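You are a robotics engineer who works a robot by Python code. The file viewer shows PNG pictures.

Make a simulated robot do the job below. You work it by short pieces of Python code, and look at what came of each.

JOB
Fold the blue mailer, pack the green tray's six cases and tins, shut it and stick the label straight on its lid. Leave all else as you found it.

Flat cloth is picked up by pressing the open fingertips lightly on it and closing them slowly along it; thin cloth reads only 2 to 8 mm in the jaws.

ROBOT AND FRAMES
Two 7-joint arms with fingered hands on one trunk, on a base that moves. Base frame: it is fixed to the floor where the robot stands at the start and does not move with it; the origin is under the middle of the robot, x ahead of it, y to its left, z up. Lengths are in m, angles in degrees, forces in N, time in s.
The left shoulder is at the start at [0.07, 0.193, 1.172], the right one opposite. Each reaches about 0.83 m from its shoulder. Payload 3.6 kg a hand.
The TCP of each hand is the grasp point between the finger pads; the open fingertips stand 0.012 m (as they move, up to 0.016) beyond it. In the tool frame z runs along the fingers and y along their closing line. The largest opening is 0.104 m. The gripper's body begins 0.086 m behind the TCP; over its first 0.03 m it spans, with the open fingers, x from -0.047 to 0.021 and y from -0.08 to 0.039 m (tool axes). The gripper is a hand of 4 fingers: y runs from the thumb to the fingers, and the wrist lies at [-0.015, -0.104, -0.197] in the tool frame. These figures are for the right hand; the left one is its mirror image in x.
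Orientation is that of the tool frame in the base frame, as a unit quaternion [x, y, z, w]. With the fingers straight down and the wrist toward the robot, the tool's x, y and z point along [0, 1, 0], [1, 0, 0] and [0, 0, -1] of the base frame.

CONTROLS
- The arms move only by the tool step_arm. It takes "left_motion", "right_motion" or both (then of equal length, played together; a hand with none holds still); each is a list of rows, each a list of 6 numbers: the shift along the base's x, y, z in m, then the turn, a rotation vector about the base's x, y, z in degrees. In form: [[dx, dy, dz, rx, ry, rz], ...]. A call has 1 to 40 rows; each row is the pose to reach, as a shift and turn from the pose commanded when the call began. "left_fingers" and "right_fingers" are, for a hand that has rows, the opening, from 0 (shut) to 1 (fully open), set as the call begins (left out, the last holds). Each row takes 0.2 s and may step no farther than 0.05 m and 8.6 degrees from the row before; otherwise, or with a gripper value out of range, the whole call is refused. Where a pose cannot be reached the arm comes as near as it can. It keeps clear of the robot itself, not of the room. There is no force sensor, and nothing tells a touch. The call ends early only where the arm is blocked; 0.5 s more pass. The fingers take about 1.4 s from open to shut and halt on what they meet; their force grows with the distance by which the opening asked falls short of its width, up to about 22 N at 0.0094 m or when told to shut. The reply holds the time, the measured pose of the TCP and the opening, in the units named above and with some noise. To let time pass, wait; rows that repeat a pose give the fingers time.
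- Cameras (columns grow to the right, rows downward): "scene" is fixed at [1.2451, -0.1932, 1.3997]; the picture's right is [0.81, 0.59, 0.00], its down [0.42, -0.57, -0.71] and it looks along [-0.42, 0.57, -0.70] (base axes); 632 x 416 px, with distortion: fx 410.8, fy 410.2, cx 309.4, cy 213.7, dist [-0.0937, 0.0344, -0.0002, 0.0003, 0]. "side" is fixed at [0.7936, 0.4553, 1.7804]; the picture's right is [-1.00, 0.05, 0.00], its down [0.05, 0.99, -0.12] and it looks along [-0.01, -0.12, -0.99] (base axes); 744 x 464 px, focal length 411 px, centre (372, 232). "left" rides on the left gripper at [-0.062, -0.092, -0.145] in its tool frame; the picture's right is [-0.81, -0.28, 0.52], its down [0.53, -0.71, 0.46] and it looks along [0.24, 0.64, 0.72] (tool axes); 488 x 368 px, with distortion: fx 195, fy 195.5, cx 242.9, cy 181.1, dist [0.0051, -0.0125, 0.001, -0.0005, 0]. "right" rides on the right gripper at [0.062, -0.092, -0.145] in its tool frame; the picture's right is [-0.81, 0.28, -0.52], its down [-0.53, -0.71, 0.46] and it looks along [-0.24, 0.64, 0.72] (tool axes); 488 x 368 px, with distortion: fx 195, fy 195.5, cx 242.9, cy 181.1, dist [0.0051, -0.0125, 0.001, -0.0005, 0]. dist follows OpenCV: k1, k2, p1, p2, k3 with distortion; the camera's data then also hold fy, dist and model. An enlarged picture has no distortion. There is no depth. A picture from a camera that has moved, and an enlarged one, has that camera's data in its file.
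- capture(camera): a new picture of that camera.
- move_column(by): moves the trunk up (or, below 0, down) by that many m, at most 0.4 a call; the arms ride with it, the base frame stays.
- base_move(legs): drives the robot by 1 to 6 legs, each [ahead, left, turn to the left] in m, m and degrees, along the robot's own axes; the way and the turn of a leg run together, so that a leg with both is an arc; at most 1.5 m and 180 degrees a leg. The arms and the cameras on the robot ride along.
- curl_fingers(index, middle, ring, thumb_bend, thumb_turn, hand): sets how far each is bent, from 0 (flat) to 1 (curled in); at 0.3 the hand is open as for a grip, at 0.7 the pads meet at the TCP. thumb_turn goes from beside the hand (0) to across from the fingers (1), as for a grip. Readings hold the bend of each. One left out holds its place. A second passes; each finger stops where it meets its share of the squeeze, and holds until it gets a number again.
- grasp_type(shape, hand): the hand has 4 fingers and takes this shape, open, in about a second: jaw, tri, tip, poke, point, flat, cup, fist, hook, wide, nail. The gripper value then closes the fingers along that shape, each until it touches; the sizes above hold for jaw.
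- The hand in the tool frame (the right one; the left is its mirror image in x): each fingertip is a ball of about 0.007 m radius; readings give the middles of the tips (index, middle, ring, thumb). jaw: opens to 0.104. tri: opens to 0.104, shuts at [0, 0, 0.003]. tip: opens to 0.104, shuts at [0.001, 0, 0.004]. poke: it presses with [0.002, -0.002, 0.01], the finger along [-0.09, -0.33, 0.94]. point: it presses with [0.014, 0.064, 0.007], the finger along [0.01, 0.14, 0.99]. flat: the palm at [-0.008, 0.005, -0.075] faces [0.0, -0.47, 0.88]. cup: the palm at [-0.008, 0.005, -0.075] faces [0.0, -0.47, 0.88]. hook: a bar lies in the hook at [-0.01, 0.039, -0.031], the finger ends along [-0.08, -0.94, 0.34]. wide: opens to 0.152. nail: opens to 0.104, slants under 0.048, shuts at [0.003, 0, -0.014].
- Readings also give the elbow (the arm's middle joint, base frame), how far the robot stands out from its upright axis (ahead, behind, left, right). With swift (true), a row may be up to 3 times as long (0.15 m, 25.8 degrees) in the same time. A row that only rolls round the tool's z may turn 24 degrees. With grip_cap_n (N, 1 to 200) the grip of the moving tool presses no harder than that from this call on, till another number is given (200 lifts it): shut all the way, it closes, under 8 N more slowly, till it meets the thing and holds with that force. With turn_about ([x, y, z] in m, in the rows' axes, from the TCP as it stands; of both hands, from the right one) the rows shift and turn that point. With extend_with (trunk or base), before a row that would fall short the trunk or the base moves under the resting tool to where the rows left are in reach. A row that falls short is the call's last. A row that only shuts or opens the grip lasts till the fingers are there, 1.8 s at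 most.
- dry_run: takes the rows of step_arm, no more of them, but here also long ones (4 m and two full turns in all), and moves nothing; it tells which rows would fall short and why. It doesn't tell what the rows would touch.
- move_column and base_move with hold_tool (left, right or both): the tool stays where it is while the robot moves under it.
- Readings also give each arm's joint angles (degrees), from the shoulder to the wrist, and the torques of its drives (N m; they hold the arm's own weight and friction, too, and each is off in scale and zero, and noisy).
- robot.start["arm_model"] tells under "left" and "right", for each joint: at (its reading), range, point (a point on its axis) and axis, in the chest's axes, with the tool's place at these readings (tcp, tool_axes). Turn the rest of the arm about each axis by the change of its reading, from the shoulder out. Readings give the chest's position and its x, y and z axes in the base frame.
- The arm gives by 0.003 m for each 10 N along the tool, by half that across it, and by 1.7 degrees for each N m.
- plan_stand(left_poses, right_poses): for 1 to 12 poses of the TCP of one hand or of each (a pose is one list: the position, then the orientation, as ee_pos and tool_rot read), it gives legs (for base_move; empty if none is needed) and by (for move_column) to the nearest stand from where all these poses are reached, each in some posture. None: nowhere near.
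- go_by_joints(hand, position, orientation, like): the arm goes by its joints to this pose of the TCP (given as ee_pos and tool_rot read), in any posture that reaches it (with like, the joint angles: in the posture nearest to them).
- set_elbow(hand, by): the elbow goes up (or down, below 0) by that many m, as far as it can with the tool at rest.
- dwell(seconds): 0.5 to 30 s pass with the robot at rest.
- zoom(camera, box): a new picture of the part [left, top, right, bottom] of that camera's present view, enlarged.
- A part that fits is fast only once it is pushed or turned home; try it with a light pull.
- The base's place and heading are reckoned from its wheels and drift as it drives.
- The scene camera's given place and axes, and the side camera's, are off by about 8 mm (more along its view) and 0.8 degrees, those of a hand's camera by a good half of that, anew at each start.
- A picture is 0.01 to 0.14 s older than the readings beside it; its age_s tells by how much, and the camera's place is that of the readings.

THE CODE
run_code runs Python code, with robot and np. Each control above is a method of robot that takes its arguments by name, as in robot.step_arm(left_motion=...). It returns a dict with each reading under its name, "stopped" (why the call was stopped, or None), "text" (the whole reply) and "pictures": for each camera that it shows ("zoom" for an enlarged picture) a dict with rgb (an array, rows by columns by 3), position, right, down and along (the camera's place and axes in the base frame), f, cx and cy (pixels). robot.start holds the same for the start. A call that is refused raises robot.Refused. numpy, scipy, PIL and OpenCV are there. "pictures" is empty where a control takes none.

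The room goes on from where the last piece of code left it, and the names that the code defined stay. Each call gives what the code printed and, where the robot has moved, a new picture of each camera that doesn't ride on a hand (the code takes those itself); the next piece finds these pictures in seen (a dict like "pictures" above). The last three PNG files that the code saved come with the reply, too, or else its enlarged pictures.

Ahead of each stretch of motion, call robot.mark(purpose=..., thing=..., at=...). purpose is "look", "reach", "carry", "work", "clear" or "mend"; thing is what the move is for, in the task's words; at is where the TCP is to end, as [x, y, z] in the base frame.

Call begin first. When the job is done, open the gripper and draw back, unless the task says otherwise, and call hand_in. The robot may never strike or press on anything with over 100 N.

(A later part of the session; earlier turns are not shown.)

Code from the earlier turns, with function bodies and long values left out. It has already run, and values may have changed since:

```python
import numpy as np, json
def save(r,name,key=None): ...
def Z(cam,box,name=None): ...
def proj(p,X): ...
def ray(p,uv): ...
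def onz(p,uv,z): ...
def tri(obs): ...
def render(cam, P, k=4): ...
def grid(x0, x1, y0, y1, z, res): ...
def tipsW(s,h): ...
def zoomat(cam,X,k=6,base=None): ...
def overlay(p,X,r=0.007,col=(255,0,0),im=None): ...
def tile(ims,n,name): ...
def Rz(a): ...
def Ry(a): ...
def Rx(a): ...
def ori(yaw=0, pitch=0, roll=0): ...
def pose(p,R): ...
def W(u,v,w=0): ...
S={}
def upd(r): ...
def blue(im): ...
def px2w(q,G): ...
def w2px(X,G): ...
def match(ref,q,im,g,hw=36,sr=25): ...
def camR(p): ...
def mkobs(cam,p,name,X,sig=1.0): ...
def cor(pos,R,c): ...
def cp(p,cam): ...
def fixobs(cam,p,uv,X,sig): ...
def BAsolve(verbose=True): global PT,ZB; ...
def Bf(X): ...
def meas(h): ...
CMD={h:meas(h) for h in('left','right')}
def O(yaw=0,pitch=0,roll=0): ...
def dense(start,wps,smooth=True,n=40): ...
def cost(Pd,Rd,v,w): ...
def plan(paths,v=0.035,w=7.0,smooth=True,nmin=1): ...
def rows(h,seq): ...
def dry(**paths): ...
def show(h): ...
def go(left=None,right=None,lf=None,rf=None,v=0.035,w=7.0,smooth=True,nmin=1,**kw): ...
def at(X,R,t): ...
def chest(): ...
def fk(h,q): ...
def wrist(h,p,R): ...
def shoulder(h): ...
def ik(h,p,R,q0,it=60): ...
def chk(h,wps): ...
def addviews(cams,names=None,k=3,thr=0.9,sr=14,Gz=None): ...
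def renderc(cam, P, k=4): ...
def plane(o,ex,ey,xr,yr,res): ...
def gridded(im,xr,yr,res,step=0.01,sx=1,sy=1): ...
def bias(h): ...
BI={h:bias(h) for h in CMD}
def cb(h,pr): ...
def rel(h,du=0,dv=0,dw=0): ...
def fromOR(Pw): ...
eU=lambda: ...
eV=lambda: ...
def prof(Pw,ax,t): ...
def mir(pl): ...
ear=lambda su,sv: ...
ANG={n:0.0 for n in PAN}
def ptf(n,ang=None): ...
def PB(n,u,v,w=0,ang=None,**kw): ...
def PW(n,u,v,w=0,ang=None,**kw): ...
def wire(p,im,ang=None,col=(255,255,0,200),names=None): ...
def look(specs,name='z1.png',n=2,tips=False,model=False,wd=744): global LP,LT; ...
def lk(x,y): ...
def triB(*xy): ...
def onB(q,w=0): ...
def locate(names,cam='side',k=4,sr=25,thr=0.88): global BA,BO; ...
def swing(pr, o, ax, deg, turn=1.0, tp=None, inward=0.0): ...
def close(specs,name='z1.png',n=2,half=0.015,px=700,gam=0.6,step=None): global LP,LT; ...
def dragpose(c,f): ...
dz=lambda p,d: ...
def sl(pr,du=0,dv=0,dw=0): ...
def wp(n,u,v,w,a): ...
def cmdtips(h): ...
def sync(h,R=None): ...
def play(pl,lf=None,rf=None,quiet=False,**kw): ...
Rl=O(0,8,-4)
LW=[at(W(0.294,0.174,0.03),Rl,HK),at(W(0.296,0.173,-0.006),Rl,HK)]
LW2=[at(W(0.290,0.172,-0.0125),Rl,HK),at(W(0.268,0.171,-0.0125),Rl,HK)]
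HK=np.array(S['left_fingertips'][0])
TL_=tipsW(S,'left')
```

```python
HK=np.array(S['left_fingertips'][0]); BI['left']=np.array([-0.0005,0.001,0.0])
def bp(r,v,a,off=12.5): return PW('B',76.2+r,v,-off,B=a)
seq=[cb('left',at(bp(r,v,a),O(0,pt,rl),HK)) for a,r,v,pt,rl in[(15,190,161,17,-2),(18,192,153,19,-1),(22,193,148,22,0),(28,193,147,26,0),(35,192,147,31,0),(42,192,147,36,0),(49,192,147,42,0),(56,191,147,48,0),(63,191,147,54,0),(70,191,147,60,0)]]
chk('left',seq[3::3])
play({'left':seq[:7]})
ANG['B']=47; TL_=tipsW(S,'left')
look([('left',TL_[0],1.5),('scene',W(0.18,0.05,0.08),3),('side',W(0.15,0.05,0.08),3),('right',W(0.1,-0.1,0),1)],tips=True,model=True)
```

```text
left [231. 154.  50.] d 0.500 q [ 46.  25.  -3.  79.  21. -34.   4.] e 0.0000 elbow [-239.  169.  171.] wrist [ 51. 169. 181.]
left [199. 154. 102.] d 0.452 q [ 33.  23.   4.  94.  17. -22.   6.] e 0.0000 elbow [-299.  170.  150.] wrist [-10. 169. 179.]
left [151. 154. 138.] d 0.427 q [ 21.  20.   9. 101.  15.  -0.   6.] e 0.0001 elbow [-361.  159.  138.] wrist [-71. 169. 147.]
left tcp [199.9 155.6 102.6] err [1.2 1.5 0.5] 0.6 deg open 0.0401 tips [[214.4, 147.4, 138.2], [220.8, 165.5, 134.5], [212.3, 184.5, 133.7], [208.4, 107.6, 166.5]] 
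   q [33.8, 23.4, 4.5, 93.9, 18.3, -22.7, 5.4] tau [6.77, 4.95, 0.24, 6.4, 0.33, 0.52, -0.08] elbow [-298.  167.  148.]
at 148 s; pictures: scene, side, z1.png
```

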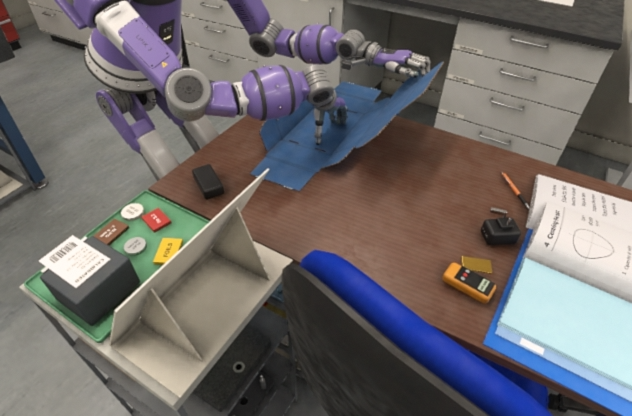

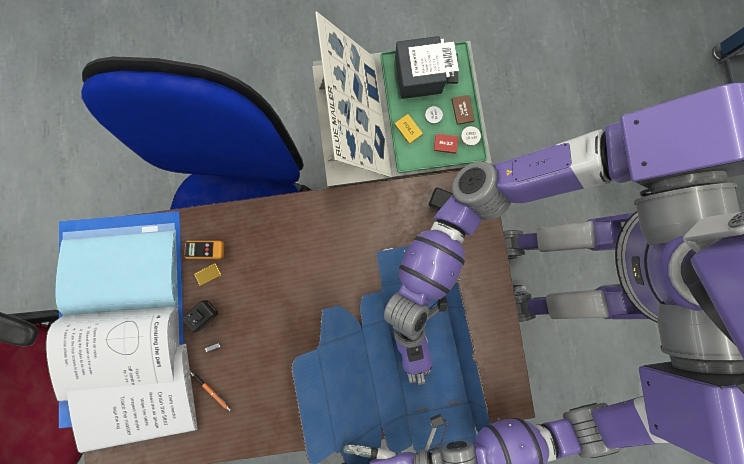

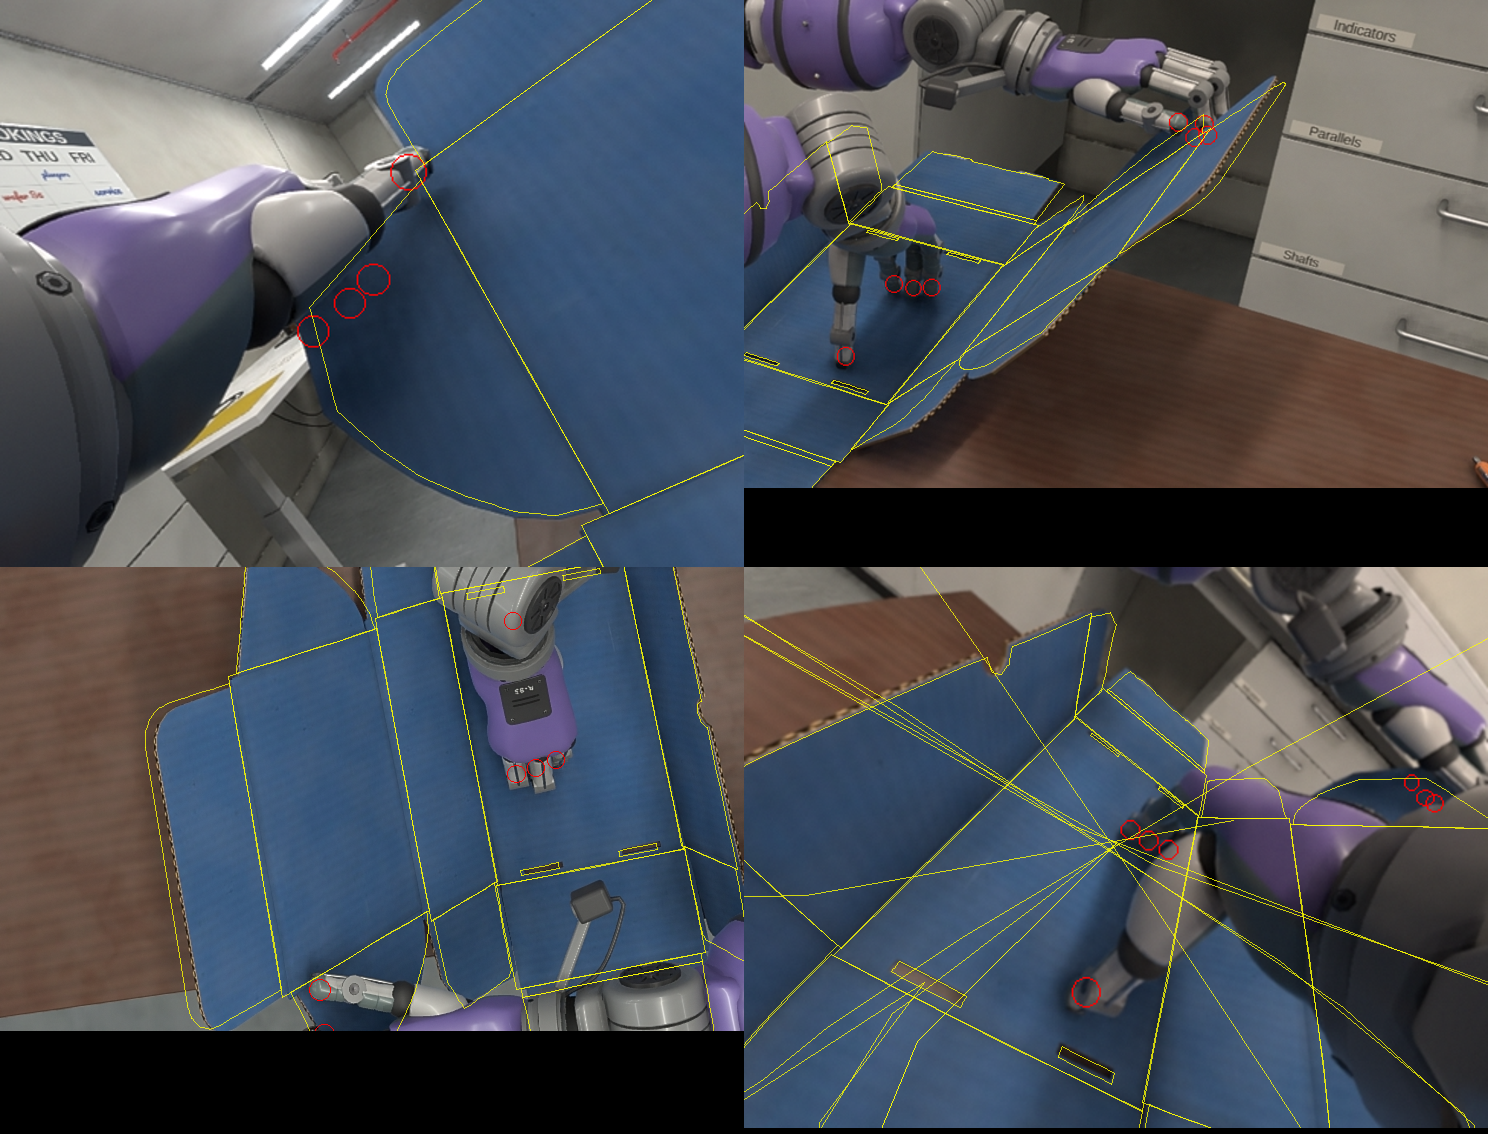

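```python
play({'left':seq[7:]})
ANG['B']=63; ANG['lid']=10; TL_=tipsW(S,'left')
look([('left',TL_[0],1.5),('side',W(0.15,0.05,0.08),3)],'z2.png',model=True)
seqb=[cb('left',at(bp(r,v,a),O(0,pt,0),HK)) for a,r,v,pt in[(62,191,147,53),(54,191,147,46),(46,192,147,39),(38,193,147,32),(31,195,147,26),(25,200,147,22)]]
play({'left':seqb})
ANG['B']=28; ANG['lid']=3; TL_=tipsW(S,'left')
look([('left',TL_[0],1.5),('scene',W(0.18,0.05,0.08),3),('side',W(0.15,0.05,0.08),3),('scene',TL_[0],6)],tips=True,model=True)
```

```text
left tcp [152.9 155.6 142.7] err [1.6 1.4 4.6] 0.3 deg open 0.0398 tips [[155.0, 147.4, 179.7], [162.9, 165.2, 179.5], [155.1, 184.2, 176.3], [141.4, 107.1, 205.8]] 
   q [21.6, 20.3, 9.1, 101.4, 16.8, -0.7, 4.6] tau [4.25, 5.07, 1.27, 5.79, 0.02, 0.54, 0.02] elbow [-358.  159.  139.]
left tcp [239.8 153.4  44.8] err [ 0.5 -0.8 -0.4] 0.2 deg open 0.0397 tips [[263.1, 143.8, 72.7], [270.2, 162.9, 67.9], [262.0, 181.9, 70.2], [269.2, 104.7, 101.6]] 
   q [49.9, 24.9, -4.3, 75.3, 22.0, -37.7, 3.4] tau [12.34, 5.9, 2.81, 7.08, 0.08, 1.03, 0.06] elbow [-221.  163.  177.]
at 156 s; pictures: scene, side, z2.png, z1.png
```

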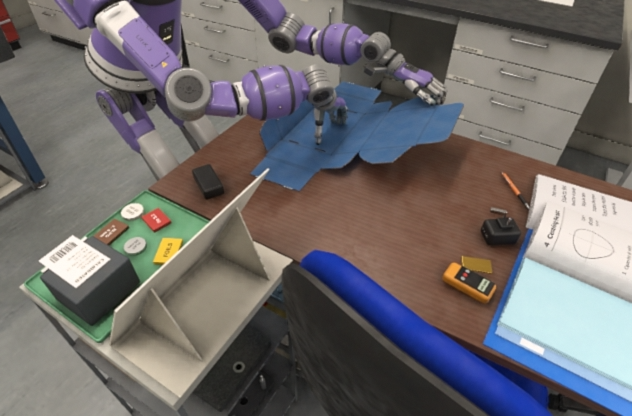

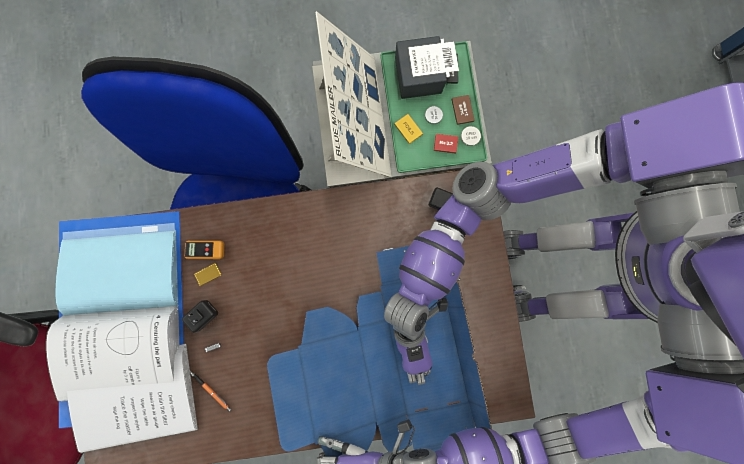

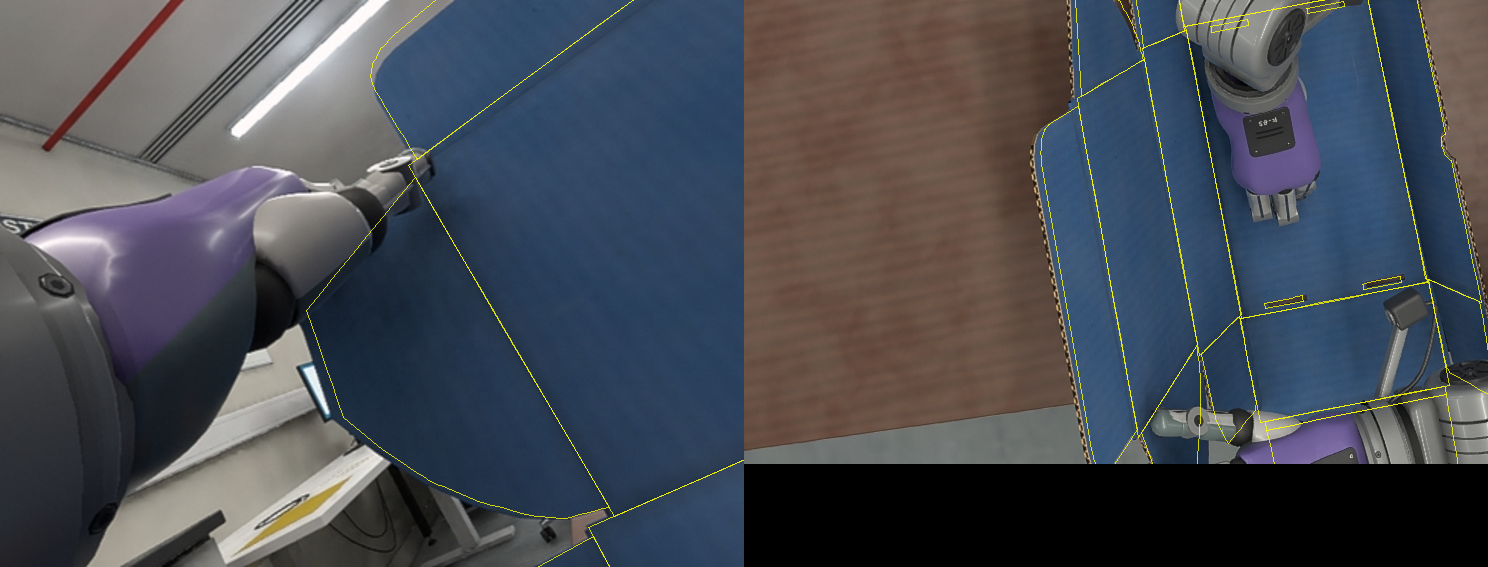

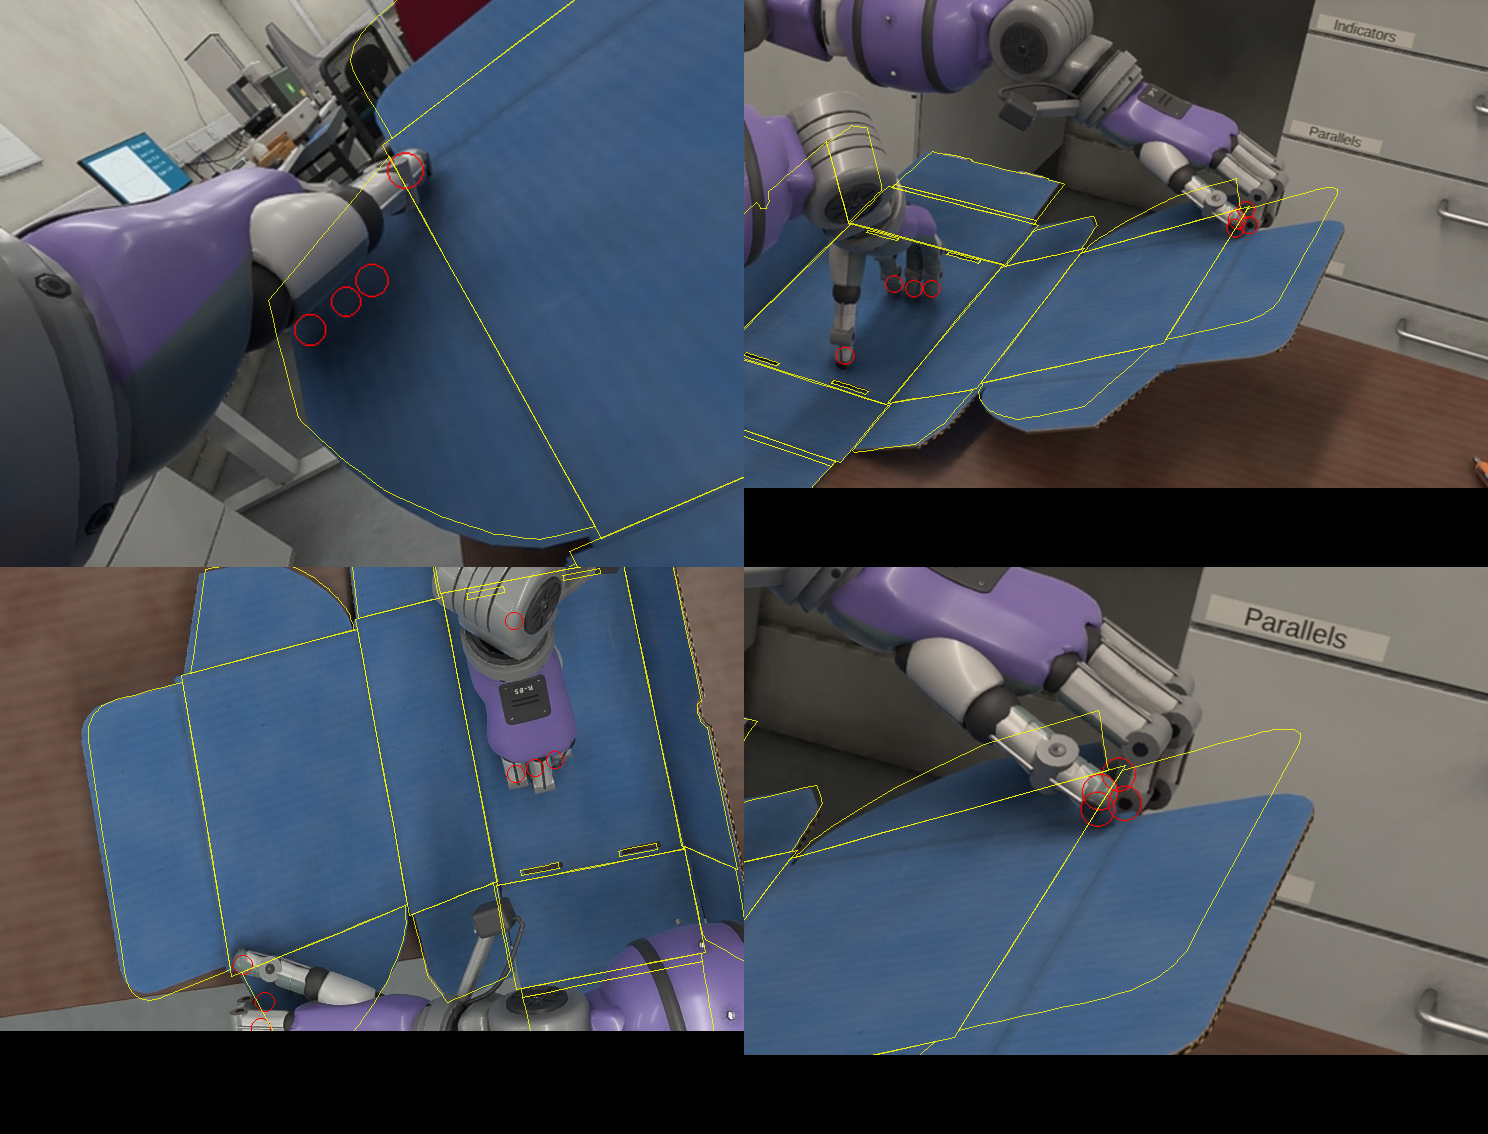

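```python
BI['right']=np.array([-0.001,0.001,0.0])
RW=[rel('right',0,0,0.022),cb('right',(W(0.008,-0.12,0.045),O(55,1))),cb('right',(W(0.0,-0.226,0.036),O(3,1.3)))]
LW=[cb('left',at(bp(216,148,25,12),O(0,20,0),HK)),cb('left',at(bp(226,150,27,4),O(0,18,0),HK)),cb('left',at(bp(224,150,38,0),O(0,16,0),HK))]
chk('left',LW); chk('right',RW)
robot.mark(purpose='reach',thing='blue mailer, right wing (to hold it)',at=W(0,-0.226,0.005).tolist())
go(left=LW,right=RW,v=0.03,w=8)
go(right=[cb('right',(W(0.0,-0.226,0.0035),O(2,1.3)))],v=0.011)
upd(robot.curl_fingers(thumb_turn=1.0,thumb_bend=0.15,hand='left')); upd(robot.dwell(seconds=0.5)); print(S['left_fingertips'],S['left_bend'])
ANG['B']=26; ANG['lid']=0; TL_=tipsW(S,'left')
look([('left',TL_[0],1.5),('scene',W(0.18,0.05,0.08),3),('side',W(0.1,0.0,0.04),2),('right',W(0.1,-0.1,0),1)],tips=True,model=True)
```

```text
left [253. 155.  53.] d 0.522 q [ 55.  25.  -6.  71.  23. -41.   2.] e 0.0000 elbow [-202.  166.  191.] wrist [ 88. 170. 203.]
left [254. 157.  73.] d 0.518 q [ 57.  26.  -6.  73.  24. -46.   3.] e 0.0000 elbow [-194.  170.  199.] wrist [ 94. 172. 228.]
left [226. 157. 112.] d 0.482 q [ 54.  29.  -4.  85.  24. -57.   6.] e 0.0000 elbow [-208.  186.  198.] wrist [ 72. 172. 273.]
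right [ 23. -31.  26.] d 0.525 q [ 77.   5. -66.  70.  73. -63. -47.] e 0.0000 elbow [-152. -353.  235.] wrist [  43. -139.  221.]
right [   9. -121.   45.] d 0.420 q [ 66.  24. -62. 103.  43. -63.   4.] e 0.0001 elbow [-208. -452.  208.] wrist [ -40. -218.  240.]
right [   1. -227.   36.] d 0.363 q [ 49.  28. -51. 117.   6. -82.  50.] e 0.0000 elbow [-283. -469.  171.] wrist [-107. -248.  231.]
left tcp [226.  157.4 113.5] err [-0.3  0.3  1.1] 0.2 deg open 0.0398 tips [[253.6, 149.9, 138.3], [258.7, 166.9, 133.2], [250.8, 185.9, 136.3], [261.2, 108.8, 166.9]] 
   q [53.9, 29.1, -3.9, 85.7, 24.4, -57.6, 6.6] tau [12.26, 6.49, 3.58, 6.43, 0.02, 0.86, 0.07] elbow [-209.  188.  198.]
right tcp [   0.5 -227.    39.5] err [-0.4  0.1  3.5] 0.5 deg open 0.1007 tips [[57.5, -218.5, 37.8], [60.5, -235.7, 36.6], [61.3, -252.1, 40.9], [-58.8, -230.8, 35.6]] 
   q [50.0, 28.0, -51.4, 118.3, 6.3, -82.9, 50.7] tau [8.37, 0.46, 5.62, 6.74, -0.81, 0.38, -0.03] elbow [-278. -471.  172.]
right tcp [  -0.  -225.3   10.1] err [-0.9  1.8  6.6] 0.6 deg open 0.1011 tips [[57.1, -217.5, 9.0], [58.9, -234.4, 9.8], [60.6, -251.1, 12.3], [-60.9, -227.2, 7.6]] 
   q [47.5, 27.4, -52.4, 114.2, 2.7, -77.9, 51.8] tau [4.25, 2.2, 2.81, 3.13, 0.12, -0.43, -0.07] elbow [-293. -468.  166.]
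[[-0.0075, 0.0334, -0.0161], [0.0095, 0.0369, -0.0099], [0.0285, 0.0302, -0.0151], [-0.0715, -0.0672, -0.0264]] [0.6, 0.53, 0.58, 0.11, 0.49]
at 162 s; pictures: scene, side, z1.png
```

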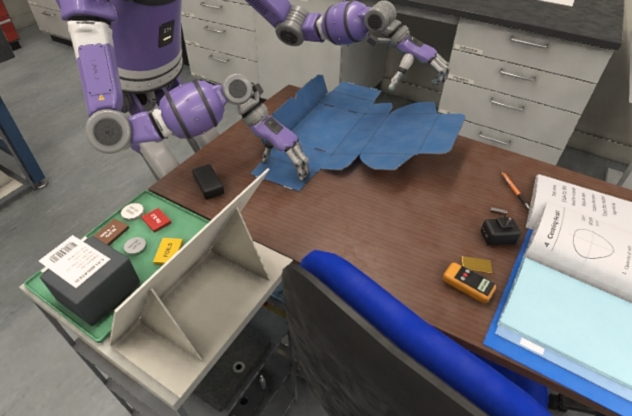

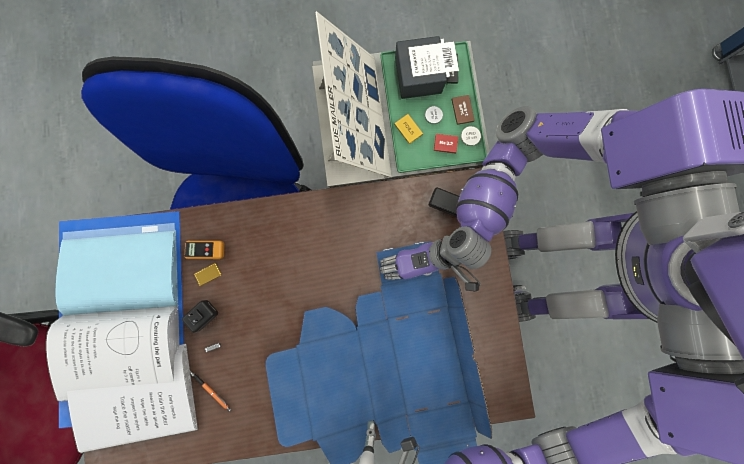

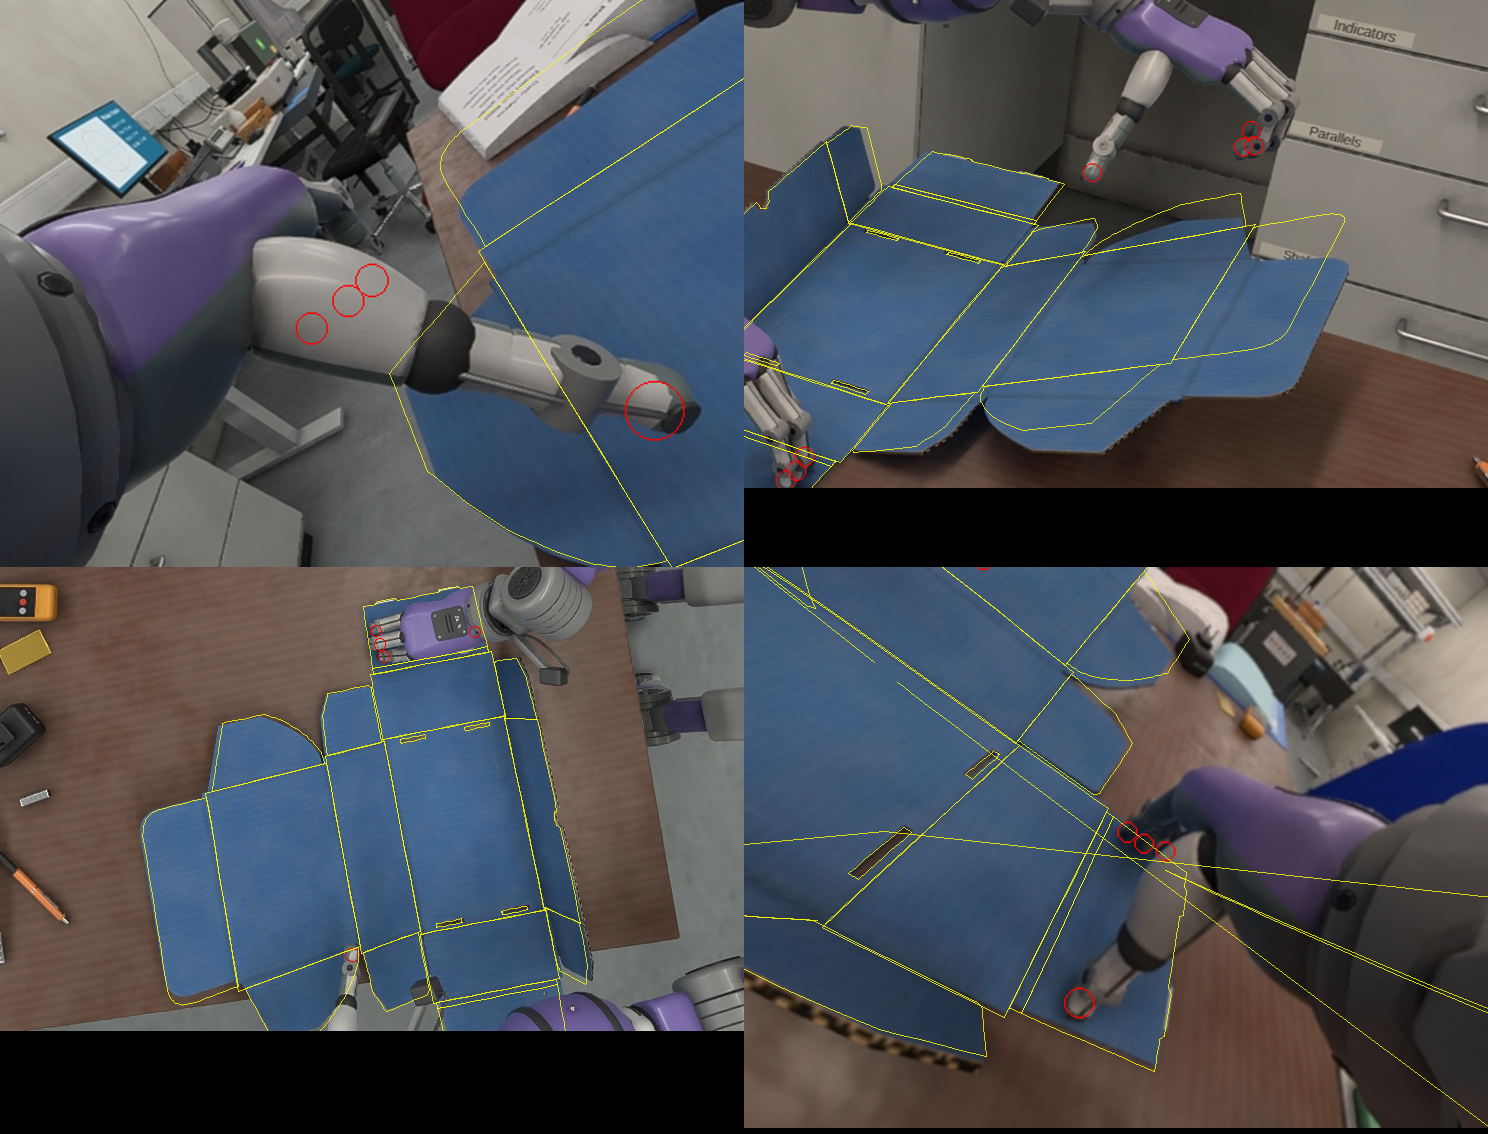

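```python
import inspect
look([('side',W(0.1,0,0.03),1.6),('scene',W(0.1,0,0.03),2.0),('left',None,1),('right',None,1)],tips=True,model=True)
```

```text
at 162 s; pictures: z1.png
```

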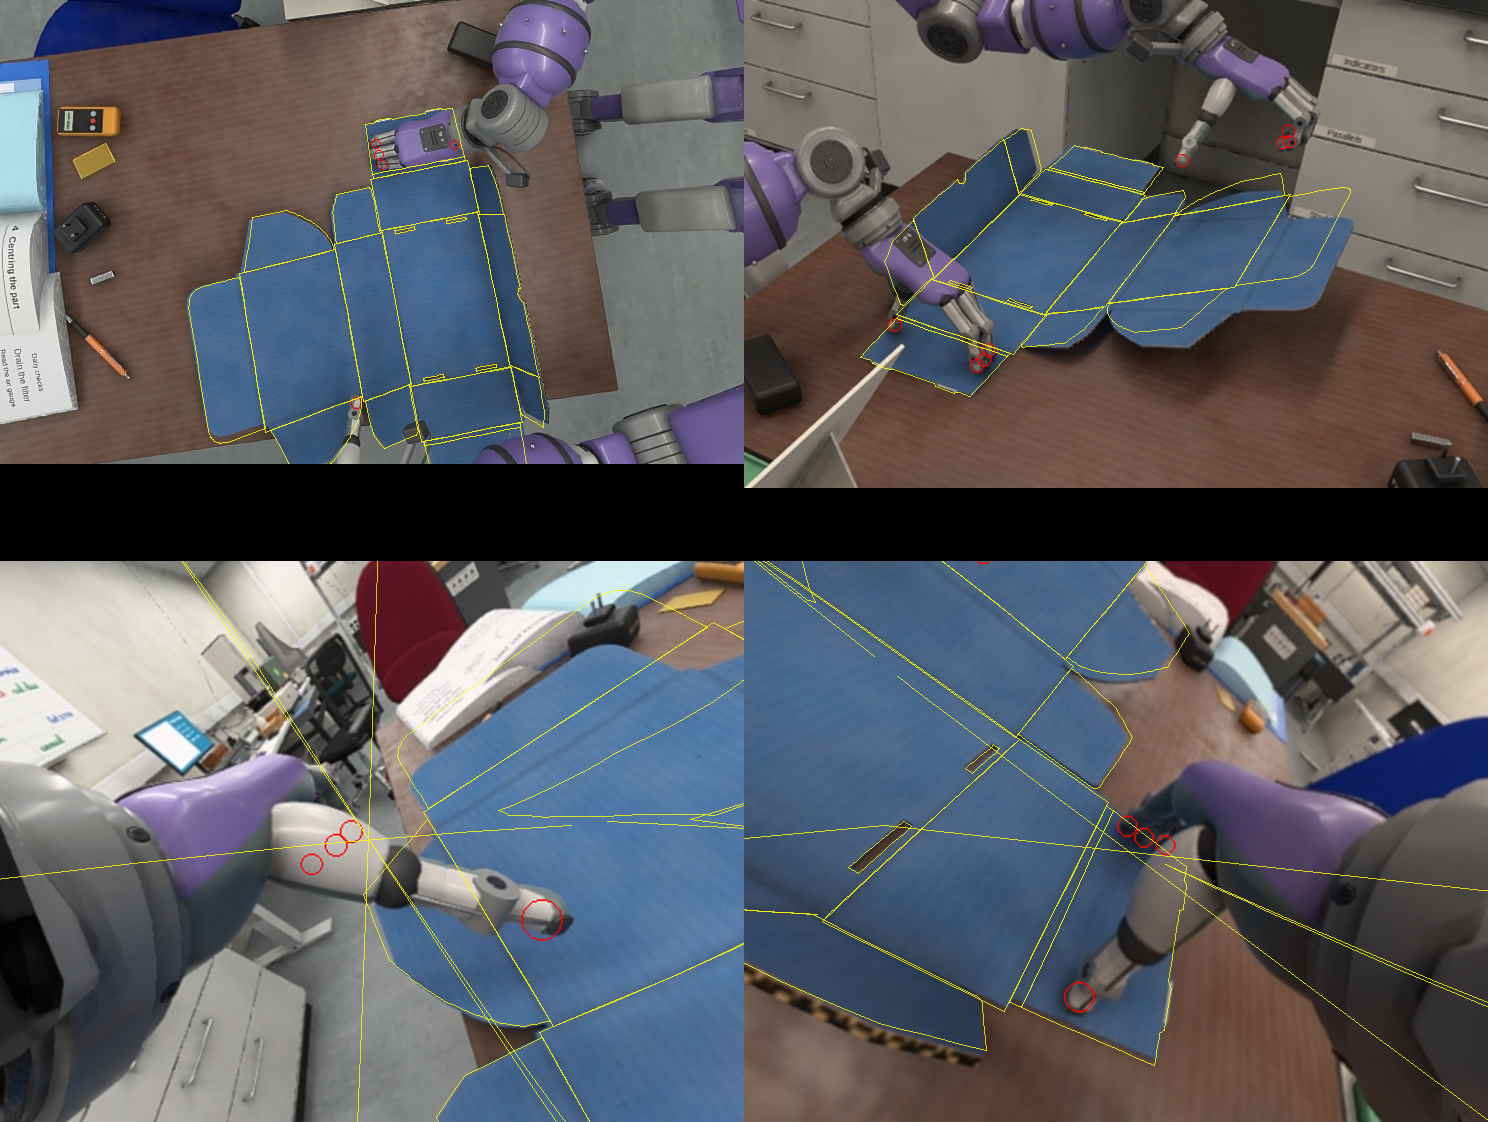

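```python
ANG['B']=21.5; ANG['lid']=-3
look([('side',W(0.2,0.05,0.03),2.5),('scene',W(0.2,0.0,0.04),3.0),('scene',W(0.25,0.12,0.08),5.0),('left',None,1)],tips=True,model=True)
print(shoulder('left'),Bf(shoulder('left')))
print(robot.start['text'][:3000])
```

```text
[0.314  0.6626 1.1708] [-0.3664  0.0486  0.4289]
time: 0.0
left_ee_pos: [0.2882, 0.3829, 0.9051]
left_tool_rot: [0.707, 0.707, 0.0, 0.001]
left_opening: 0.1037
left_shape: jaw
left_bend: [0.3, 0.3, 0.3, 0.3, 0.97]
left_fingertips: [[-0.0061, 0.0585, 0.0028], [0.0108, 0.0589, 0.0034], [0.0276, 0.0599, 0.0007], [-0.0001, -0.0583, 0.0014]]
left_joint angles: [-24.2, 40.9, 56.1, 143.4, 61.9, -71.5, 9.1]
left_joint torques: [-1.0, 5.86, 5.02, 3.3, -0.08, 0.7, 0.05]
left_elbow: [-0.0955, 0.4141, 1.0238]
right_ee_pos: [0.4838, 0.0212, 0.9478]
right_tool_rot: [0.707, 0.707, 0.0, 0.0]
right_opening: 0.1035
right_shape: jaw
right_bend: [0.3, 0.3, 0.3, 0.3, 0.97]
right_fingertips: [[0.0062, 0.0573, 0.0028], [-0.0106, 0.0598, 0.004], [-0.0276, 0.0591, 0.0008], [0.0007, -0.059, 0.0022]]
right_joint angles: [78.0, 10.6, -53.6, 115.6, 18.5, -113.9, 60.2]
right_joint torques: [12.53, -1.97, 6.5, 4.69, -0.75, 0.39, -0.02]
right_elbow: [0.3188, -0.227, 0.9848]
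trunk travel left (down, up): [-0.405, 0.131]
robot x, y, heading: [-0.0012, -0.0003, -0.0]
stands out: [0.56, 0.26, 0.489, 0.298]
chest position: [0.0517, -0.0, 1.1817]
chest axes: [[0.884, 0.0, -0.4674], [0.0, 1.0, 0.0], [0.4674, 0.0, 0.884]]
at 162 s; pictures: z1.png
```

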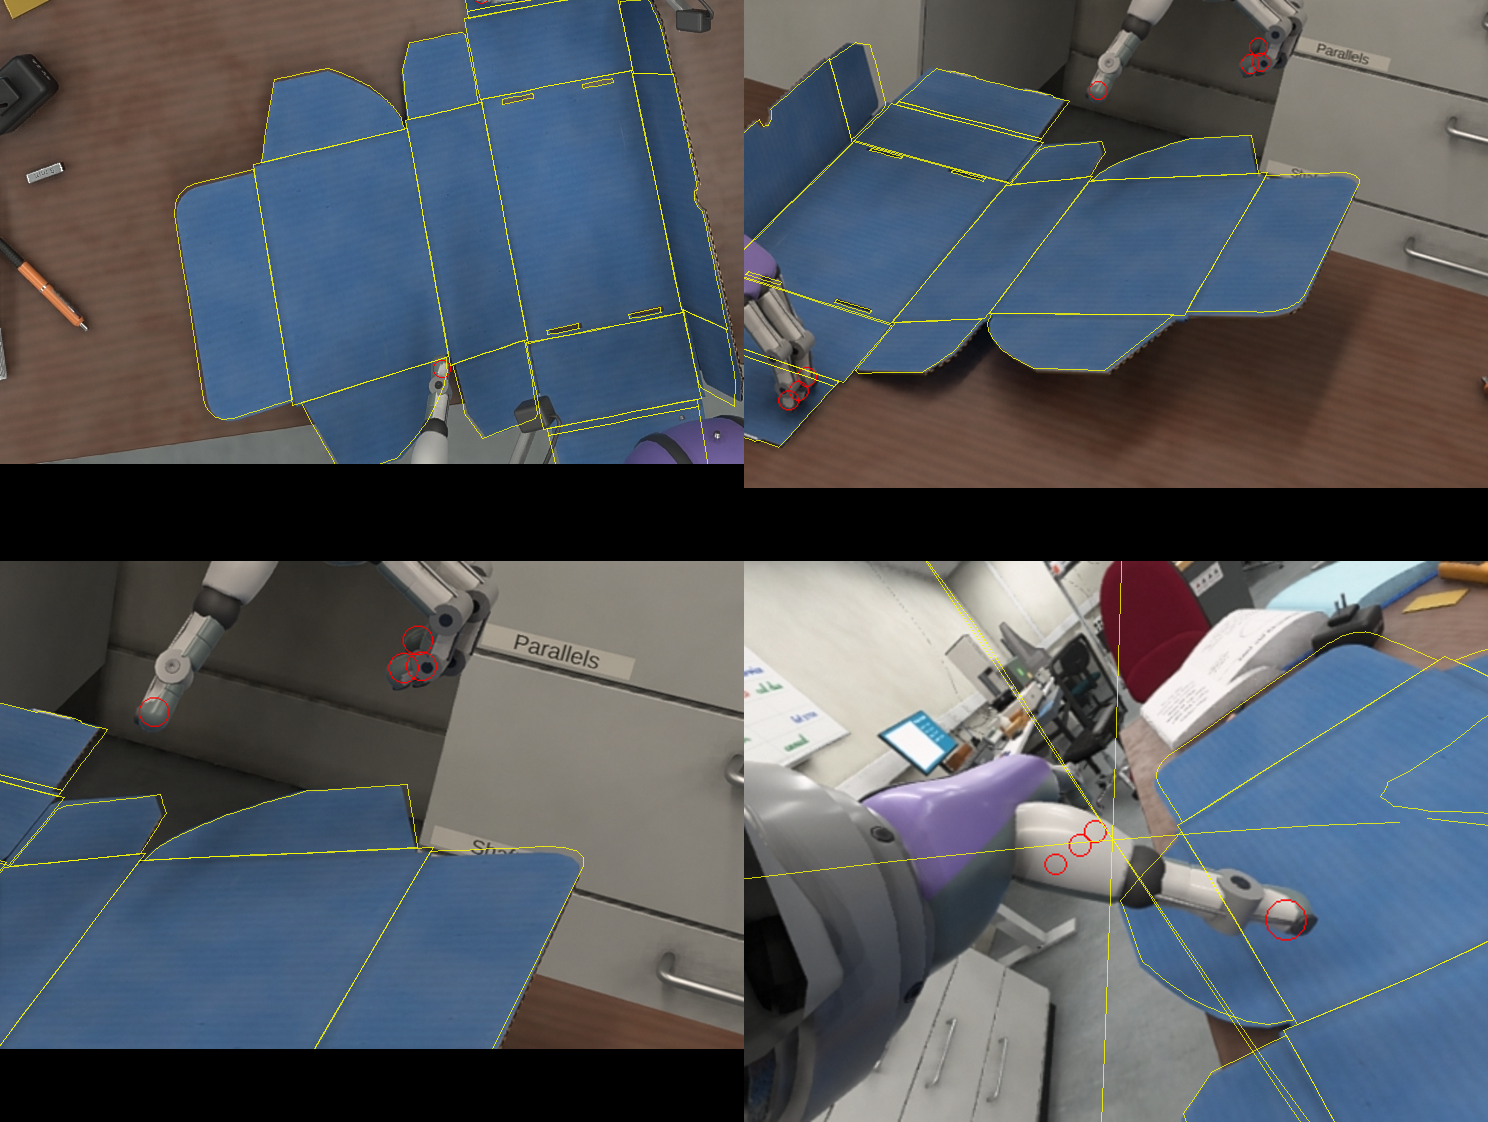

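```python
robot.mark(purpose='reach',thing="blue mailer: back wall, by the lid's left dust flap",at=[round(float(x),3) for x in bp(0.195,0.137,19)])
r=upd(robot.curl_fingers(thumb_turn=1.0,thumb_bend=0.12,hand='left'))
print(S['time'],S['left_bend'],S['left_fingertips'])
print(r['text'][-600:])
```

```text
163.0 [0.6, 0.53, 0.58, 0.14, 0.84] [[-0.0075, 0.0334, -0.0161], [0.0095, 0.0369, -0.0099], [0.0285, 0.0302, -0.0151], [-0.0223, -0.0735, -0.0049]]
e: jaw
right_bend: [0.31, 0.29, 0.3, 0.3, 0.97]
right_fingertips: [[0.0059, 0.0573, 0.003], [-0.0111, 0.0613, 0.0033], [-0.0278, 0.0597, -0.0003], [0.0003, -0.0599, 0.001]]
right_joint angles: [47.5, 27.4, -52.4, 114.3, 2.7, -78.1, 51.7]
right_joint torques: [4.98, 1.62, 3.29, 3.21, -0.01, 0.04, -0.04]
right_elbow: [0.4601, 0.1603, 0.9078]
trunk travel left (down, up): [-0.405, 0.131]
robot x, y, heading: [0.2563, 0.4646, 3.5]
stands out: [0.713, 0.26, 0.418, 0.388]
chest position: [0.3077, 0.4693, 1.1801]
chest axes: [[0.883, 0.0524, -0.4664], [-0.0592, 0.9982, 0.0], [0.4656, 0.0275, 0.8846]]
at 163 s; pictures: scene, side
```

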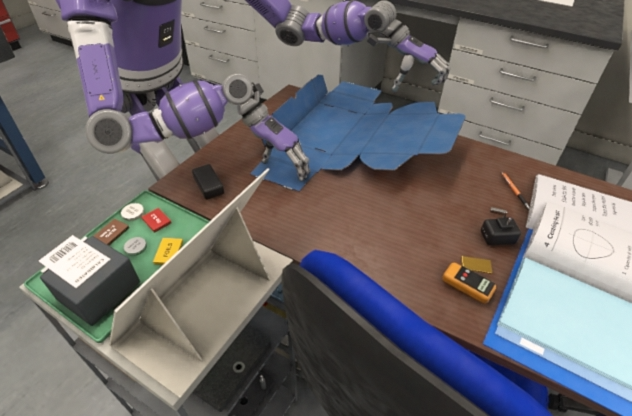

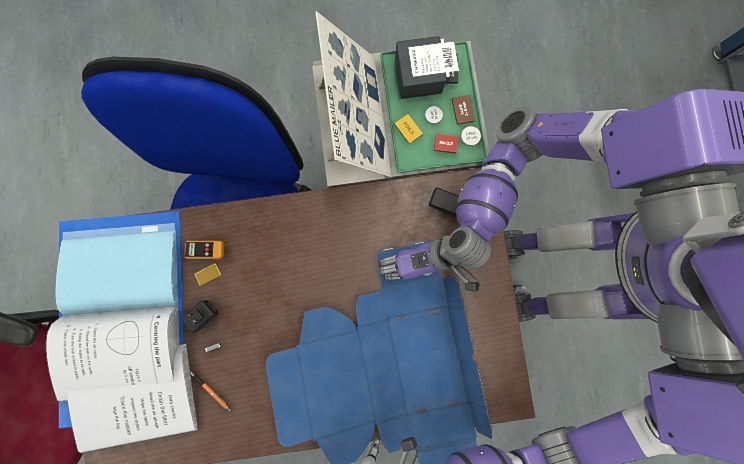

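```python
def hk(a,r=196,v=140,off=13,pitch=-4,roll=0,yaw=0): return at(bp(r,v,a,off),O(yaw,pitch,roll),HK)
def hs(a):
    t=np.clip((a-50)/80,0,1); return hk(a,pitch=-4+14*np.clip((a-19)/40,0,1)-10*t,roll=-25*t)
wps=[hk(19,r=234,off=-14),hk(19,r=234,off=14),hk(19)]+[hs(a) for a in (40,60,80,100,115,130)]
chk('left',wps)
f=np.array(S['left_fingertips'])
for p,R in wps: print((Bf(p+f@R.T)*1000).round().tolist())
print(Bf(CMD['right'][0]))
```

```text
left [259. 148.  75.] d 0.568 q [ 77.  23. -13.  50.  26. -65.  -1.] e 0.0000 elbow [-120.  147.  263.] wrist [169. 163. 278.]
left [268. 148.  48.] d 0.584 q [ 80.  21. -14.  40.  26. -58.  -4.] e 0.0001 elbow [-110.  135.  272.] wrist [178. 163. 252.]
left [232. 148.  37.] d 0.554 q [ 69.  24. -12.  58.  26. -64.   1.] e 0.0000 elbow [-147.  156.  232.] wrist [142. 163. 240.]
left [203. 148.  97.] d 0.489 q [ 59.  30.  -8.  83.  26. -71.   8.] e 0.0000 elbow [-190.  187.  209.] wrist [ 88. 163. 287.]
left [155. 147. 140.] d 0.423 q [ 48.  34.  -1. 102.  30. -75.  13.] e 0.0000 elbow [-237.  212.  195.] wrist [ 23. 172. 318.]
left [ 92. 145. 168.] d 0.371 q [ 39.  37.   9. 115.  40. -83.  18.] e 0.0000 elbow [-274.  233.  193.] wrist [-33. 190. 348.]
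left [ 23. 143. 173.] d 0.325 q [ 27.  36.  21. 126.  50. -87.  20.] e 0.0000 elbow [-327.  240.  184.] wrist [-94. 208. 352.]
left [-27. 141. 162.] d 0.301 q [ 17.  33.  31. 131.  56. -87.  18.] e 0.0001 elbow [-377.  232.  175.] wrist [-138.  223.  338.]
left [-73. 140. 138.] d 0.293 q [  7.  27.  38. 133.  62. -85.  13.] e 0.0001 elbow [-428.  212.  168.] wrist [-177.  237.  310.]
[[294.0, 141.0, 88.0], [297.0, 158.0, 82.0], [291.0, 177.0, 87.0], [186.0, 126.0, 85.0]]
[[303.0, 141.0, 62.0], [306.0, 158.0, 55.0], [300.0, 177.0, 61.0], [195.0, 126.0, 58.0]]
[[267.0, 141.0, 50.0], [270.0, 158.0, 44.0], [263.0, 177.0, 50.0], [159.0, 126.0, 47.0]]
[[235.0, 141.0, 115.0], [239.0, 158.0, 109.0], [232.0, 177.0, 114.0], [129.0, 126.0, 97.0]]
[[186.0, 141.0, 162.0], [190.0, 157.0, 155.0], [183.0, 177.0, 158.0], [82.0, 124.0, 135.0]]
[[123.0, 141.0, 189.0], [128.0, 156.0, 180.0], [120.0, 176.0, 182.0], [18.0, 122.0, 169.0]]
[[55.0, 140.0, 193.0], [59.0, 155.0, 183.0], [52.0, 175.0, 182.0], [-51.0, 121.0, 179.0]]
[[5.0, 140.0, 180.0], [9.0, 154.0, 169.0], [2.0, 174.0, 167.0], [-101.0, 121.0, 172.0]]
[[-39.0, 140.0, 155.0], [-36.0, 153.0, 143.0], [-43.0, 172.0, 139.0], [-146.0, 122.0, 152.0]]
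[ 0.0009 -0.2271  0.0035]
at 163 s; pictures: none, as the robot has not moved
```

```python
def MK(p,t,X): robot.mark(purpose=p,thing=t,at=[round(float(x),3) for x in (X[0] if isinstance(X,tuple) else X)])
def hs(a):
    t=np.clip((a-50)/80,0,1); return hk(a,pitch=-6+16*np.clip((a-19)/40,0,1)-10*t,roll=-25*t)
MK('reach',"blue mailer: back wall, by the lid's left dust flap",hs(19))
go(left=[hk(19,r=232,off=-22,pitch=-2),hk(19,r=236,off=4,pitch=-6),hk(19,r=228,off=15,pitch=-6),hk(19,r=196,off=14,pitch=-6)],right=[rel('right',0,0,-0.003)],v=0.025)
look([('scene',W(0.25,0.14,0.07),5.0),('side',W(0.2,0.1,0.05),3)],tips=True,model=True)
```

```text
left tcp [232.9 147.7  38.9] err [ 0.9 -0.5  2. ] 0.2 deg open 0.089 tips [[267.8, 140.2, 51.5], [270.6, 157.2, 45.0], [264.5, 176.2, 50.9], [163.3, 146.7, 49.4]] 
   q [70.7, 23.7, -12.2, 55.0, 25.5, -65.0, 0.2] tau [15.48, 3.99, 2.48, 6.36, 0.11, 0.54, 0.0] elbow [-136.  152.  239.]
right tcp [   2.  -226.3   10.2] err [1.1 0.8 9.7] 1.0 deg open 0.0963 tips [[59.1, -218.4, 9.5], [61.7, -235.5, 8.8], [62.5, -252.0, 12.9], [-58.2, -228.1, 6.7]] 
   q [47.5, 27.4, -52.4, 114.0, 2.4, -77.5, 51.7] tau [1.89, 3.16, 2.03, 0.63, 0.16, -0.31, 0.05] elbow [-290. -469.  166.]
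at 166 s; pictures: scene, side, z1.png
```

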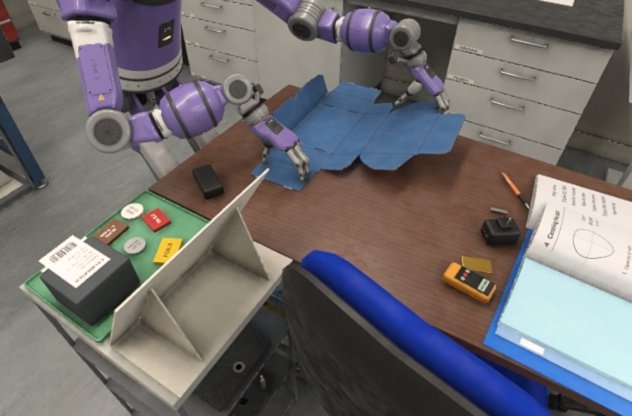

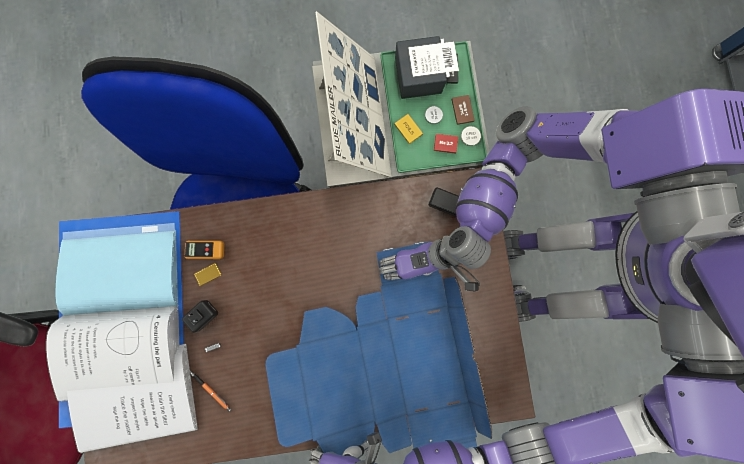

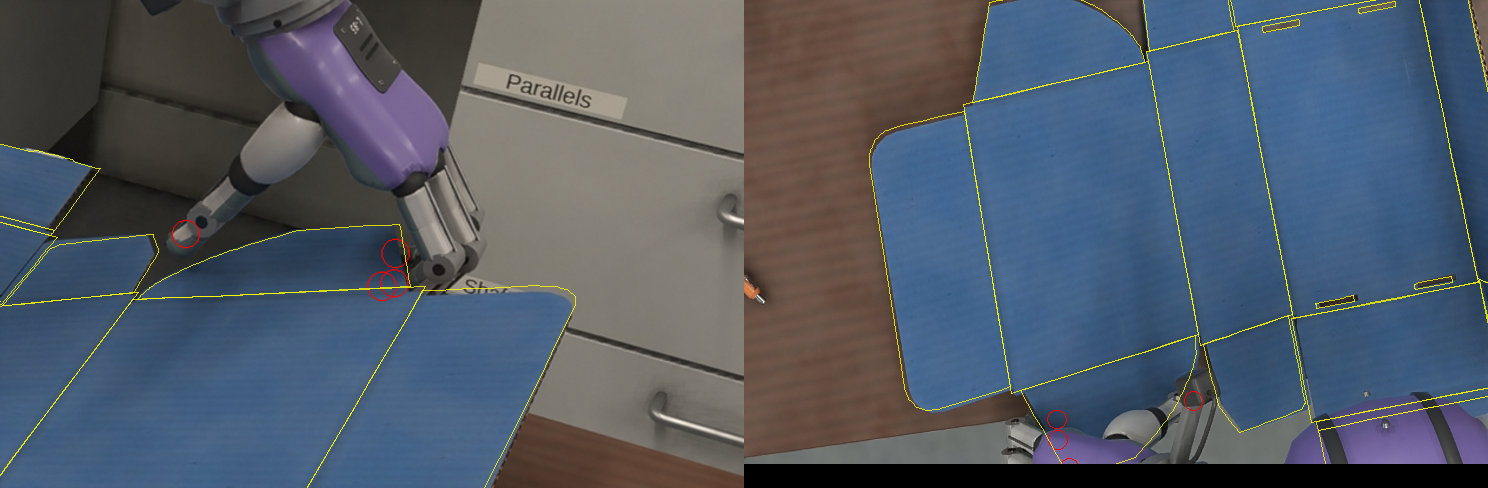

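```python
MK('work',"blue mailer: fold the back wall",hs(128))
go(left=[hs(a) for a in range(25,91,5)],v=0.025)
ANG['B']=90; ANG['lid']=0
look([('scene',W(0.05,0.0,0.12),2.6),('side',W(0.0,0.0,0.05),2)],tips=True,model=True)
```

```text
left tcp [ 57.7 143.2 175.7] err [ 0.  -0.5  1.9] 0.1 deg open 0.0923 tips [[90.0, 139.3, 195.9], [93.6, 155.3, 186.4], [86.5, 174.9, 186.8], [-15.5, 142.5, 173.4]] 
   q [34.2, 36.0, 15.3, 121.1, 44.0, -86.3, 18.3] tau [7.86, 8.25, 3.63, 4.89, 0.17, 0.62, 0.04] elbow [-293.  234.  187.]
at 169 s; pictures: scene, side, z1.png
```

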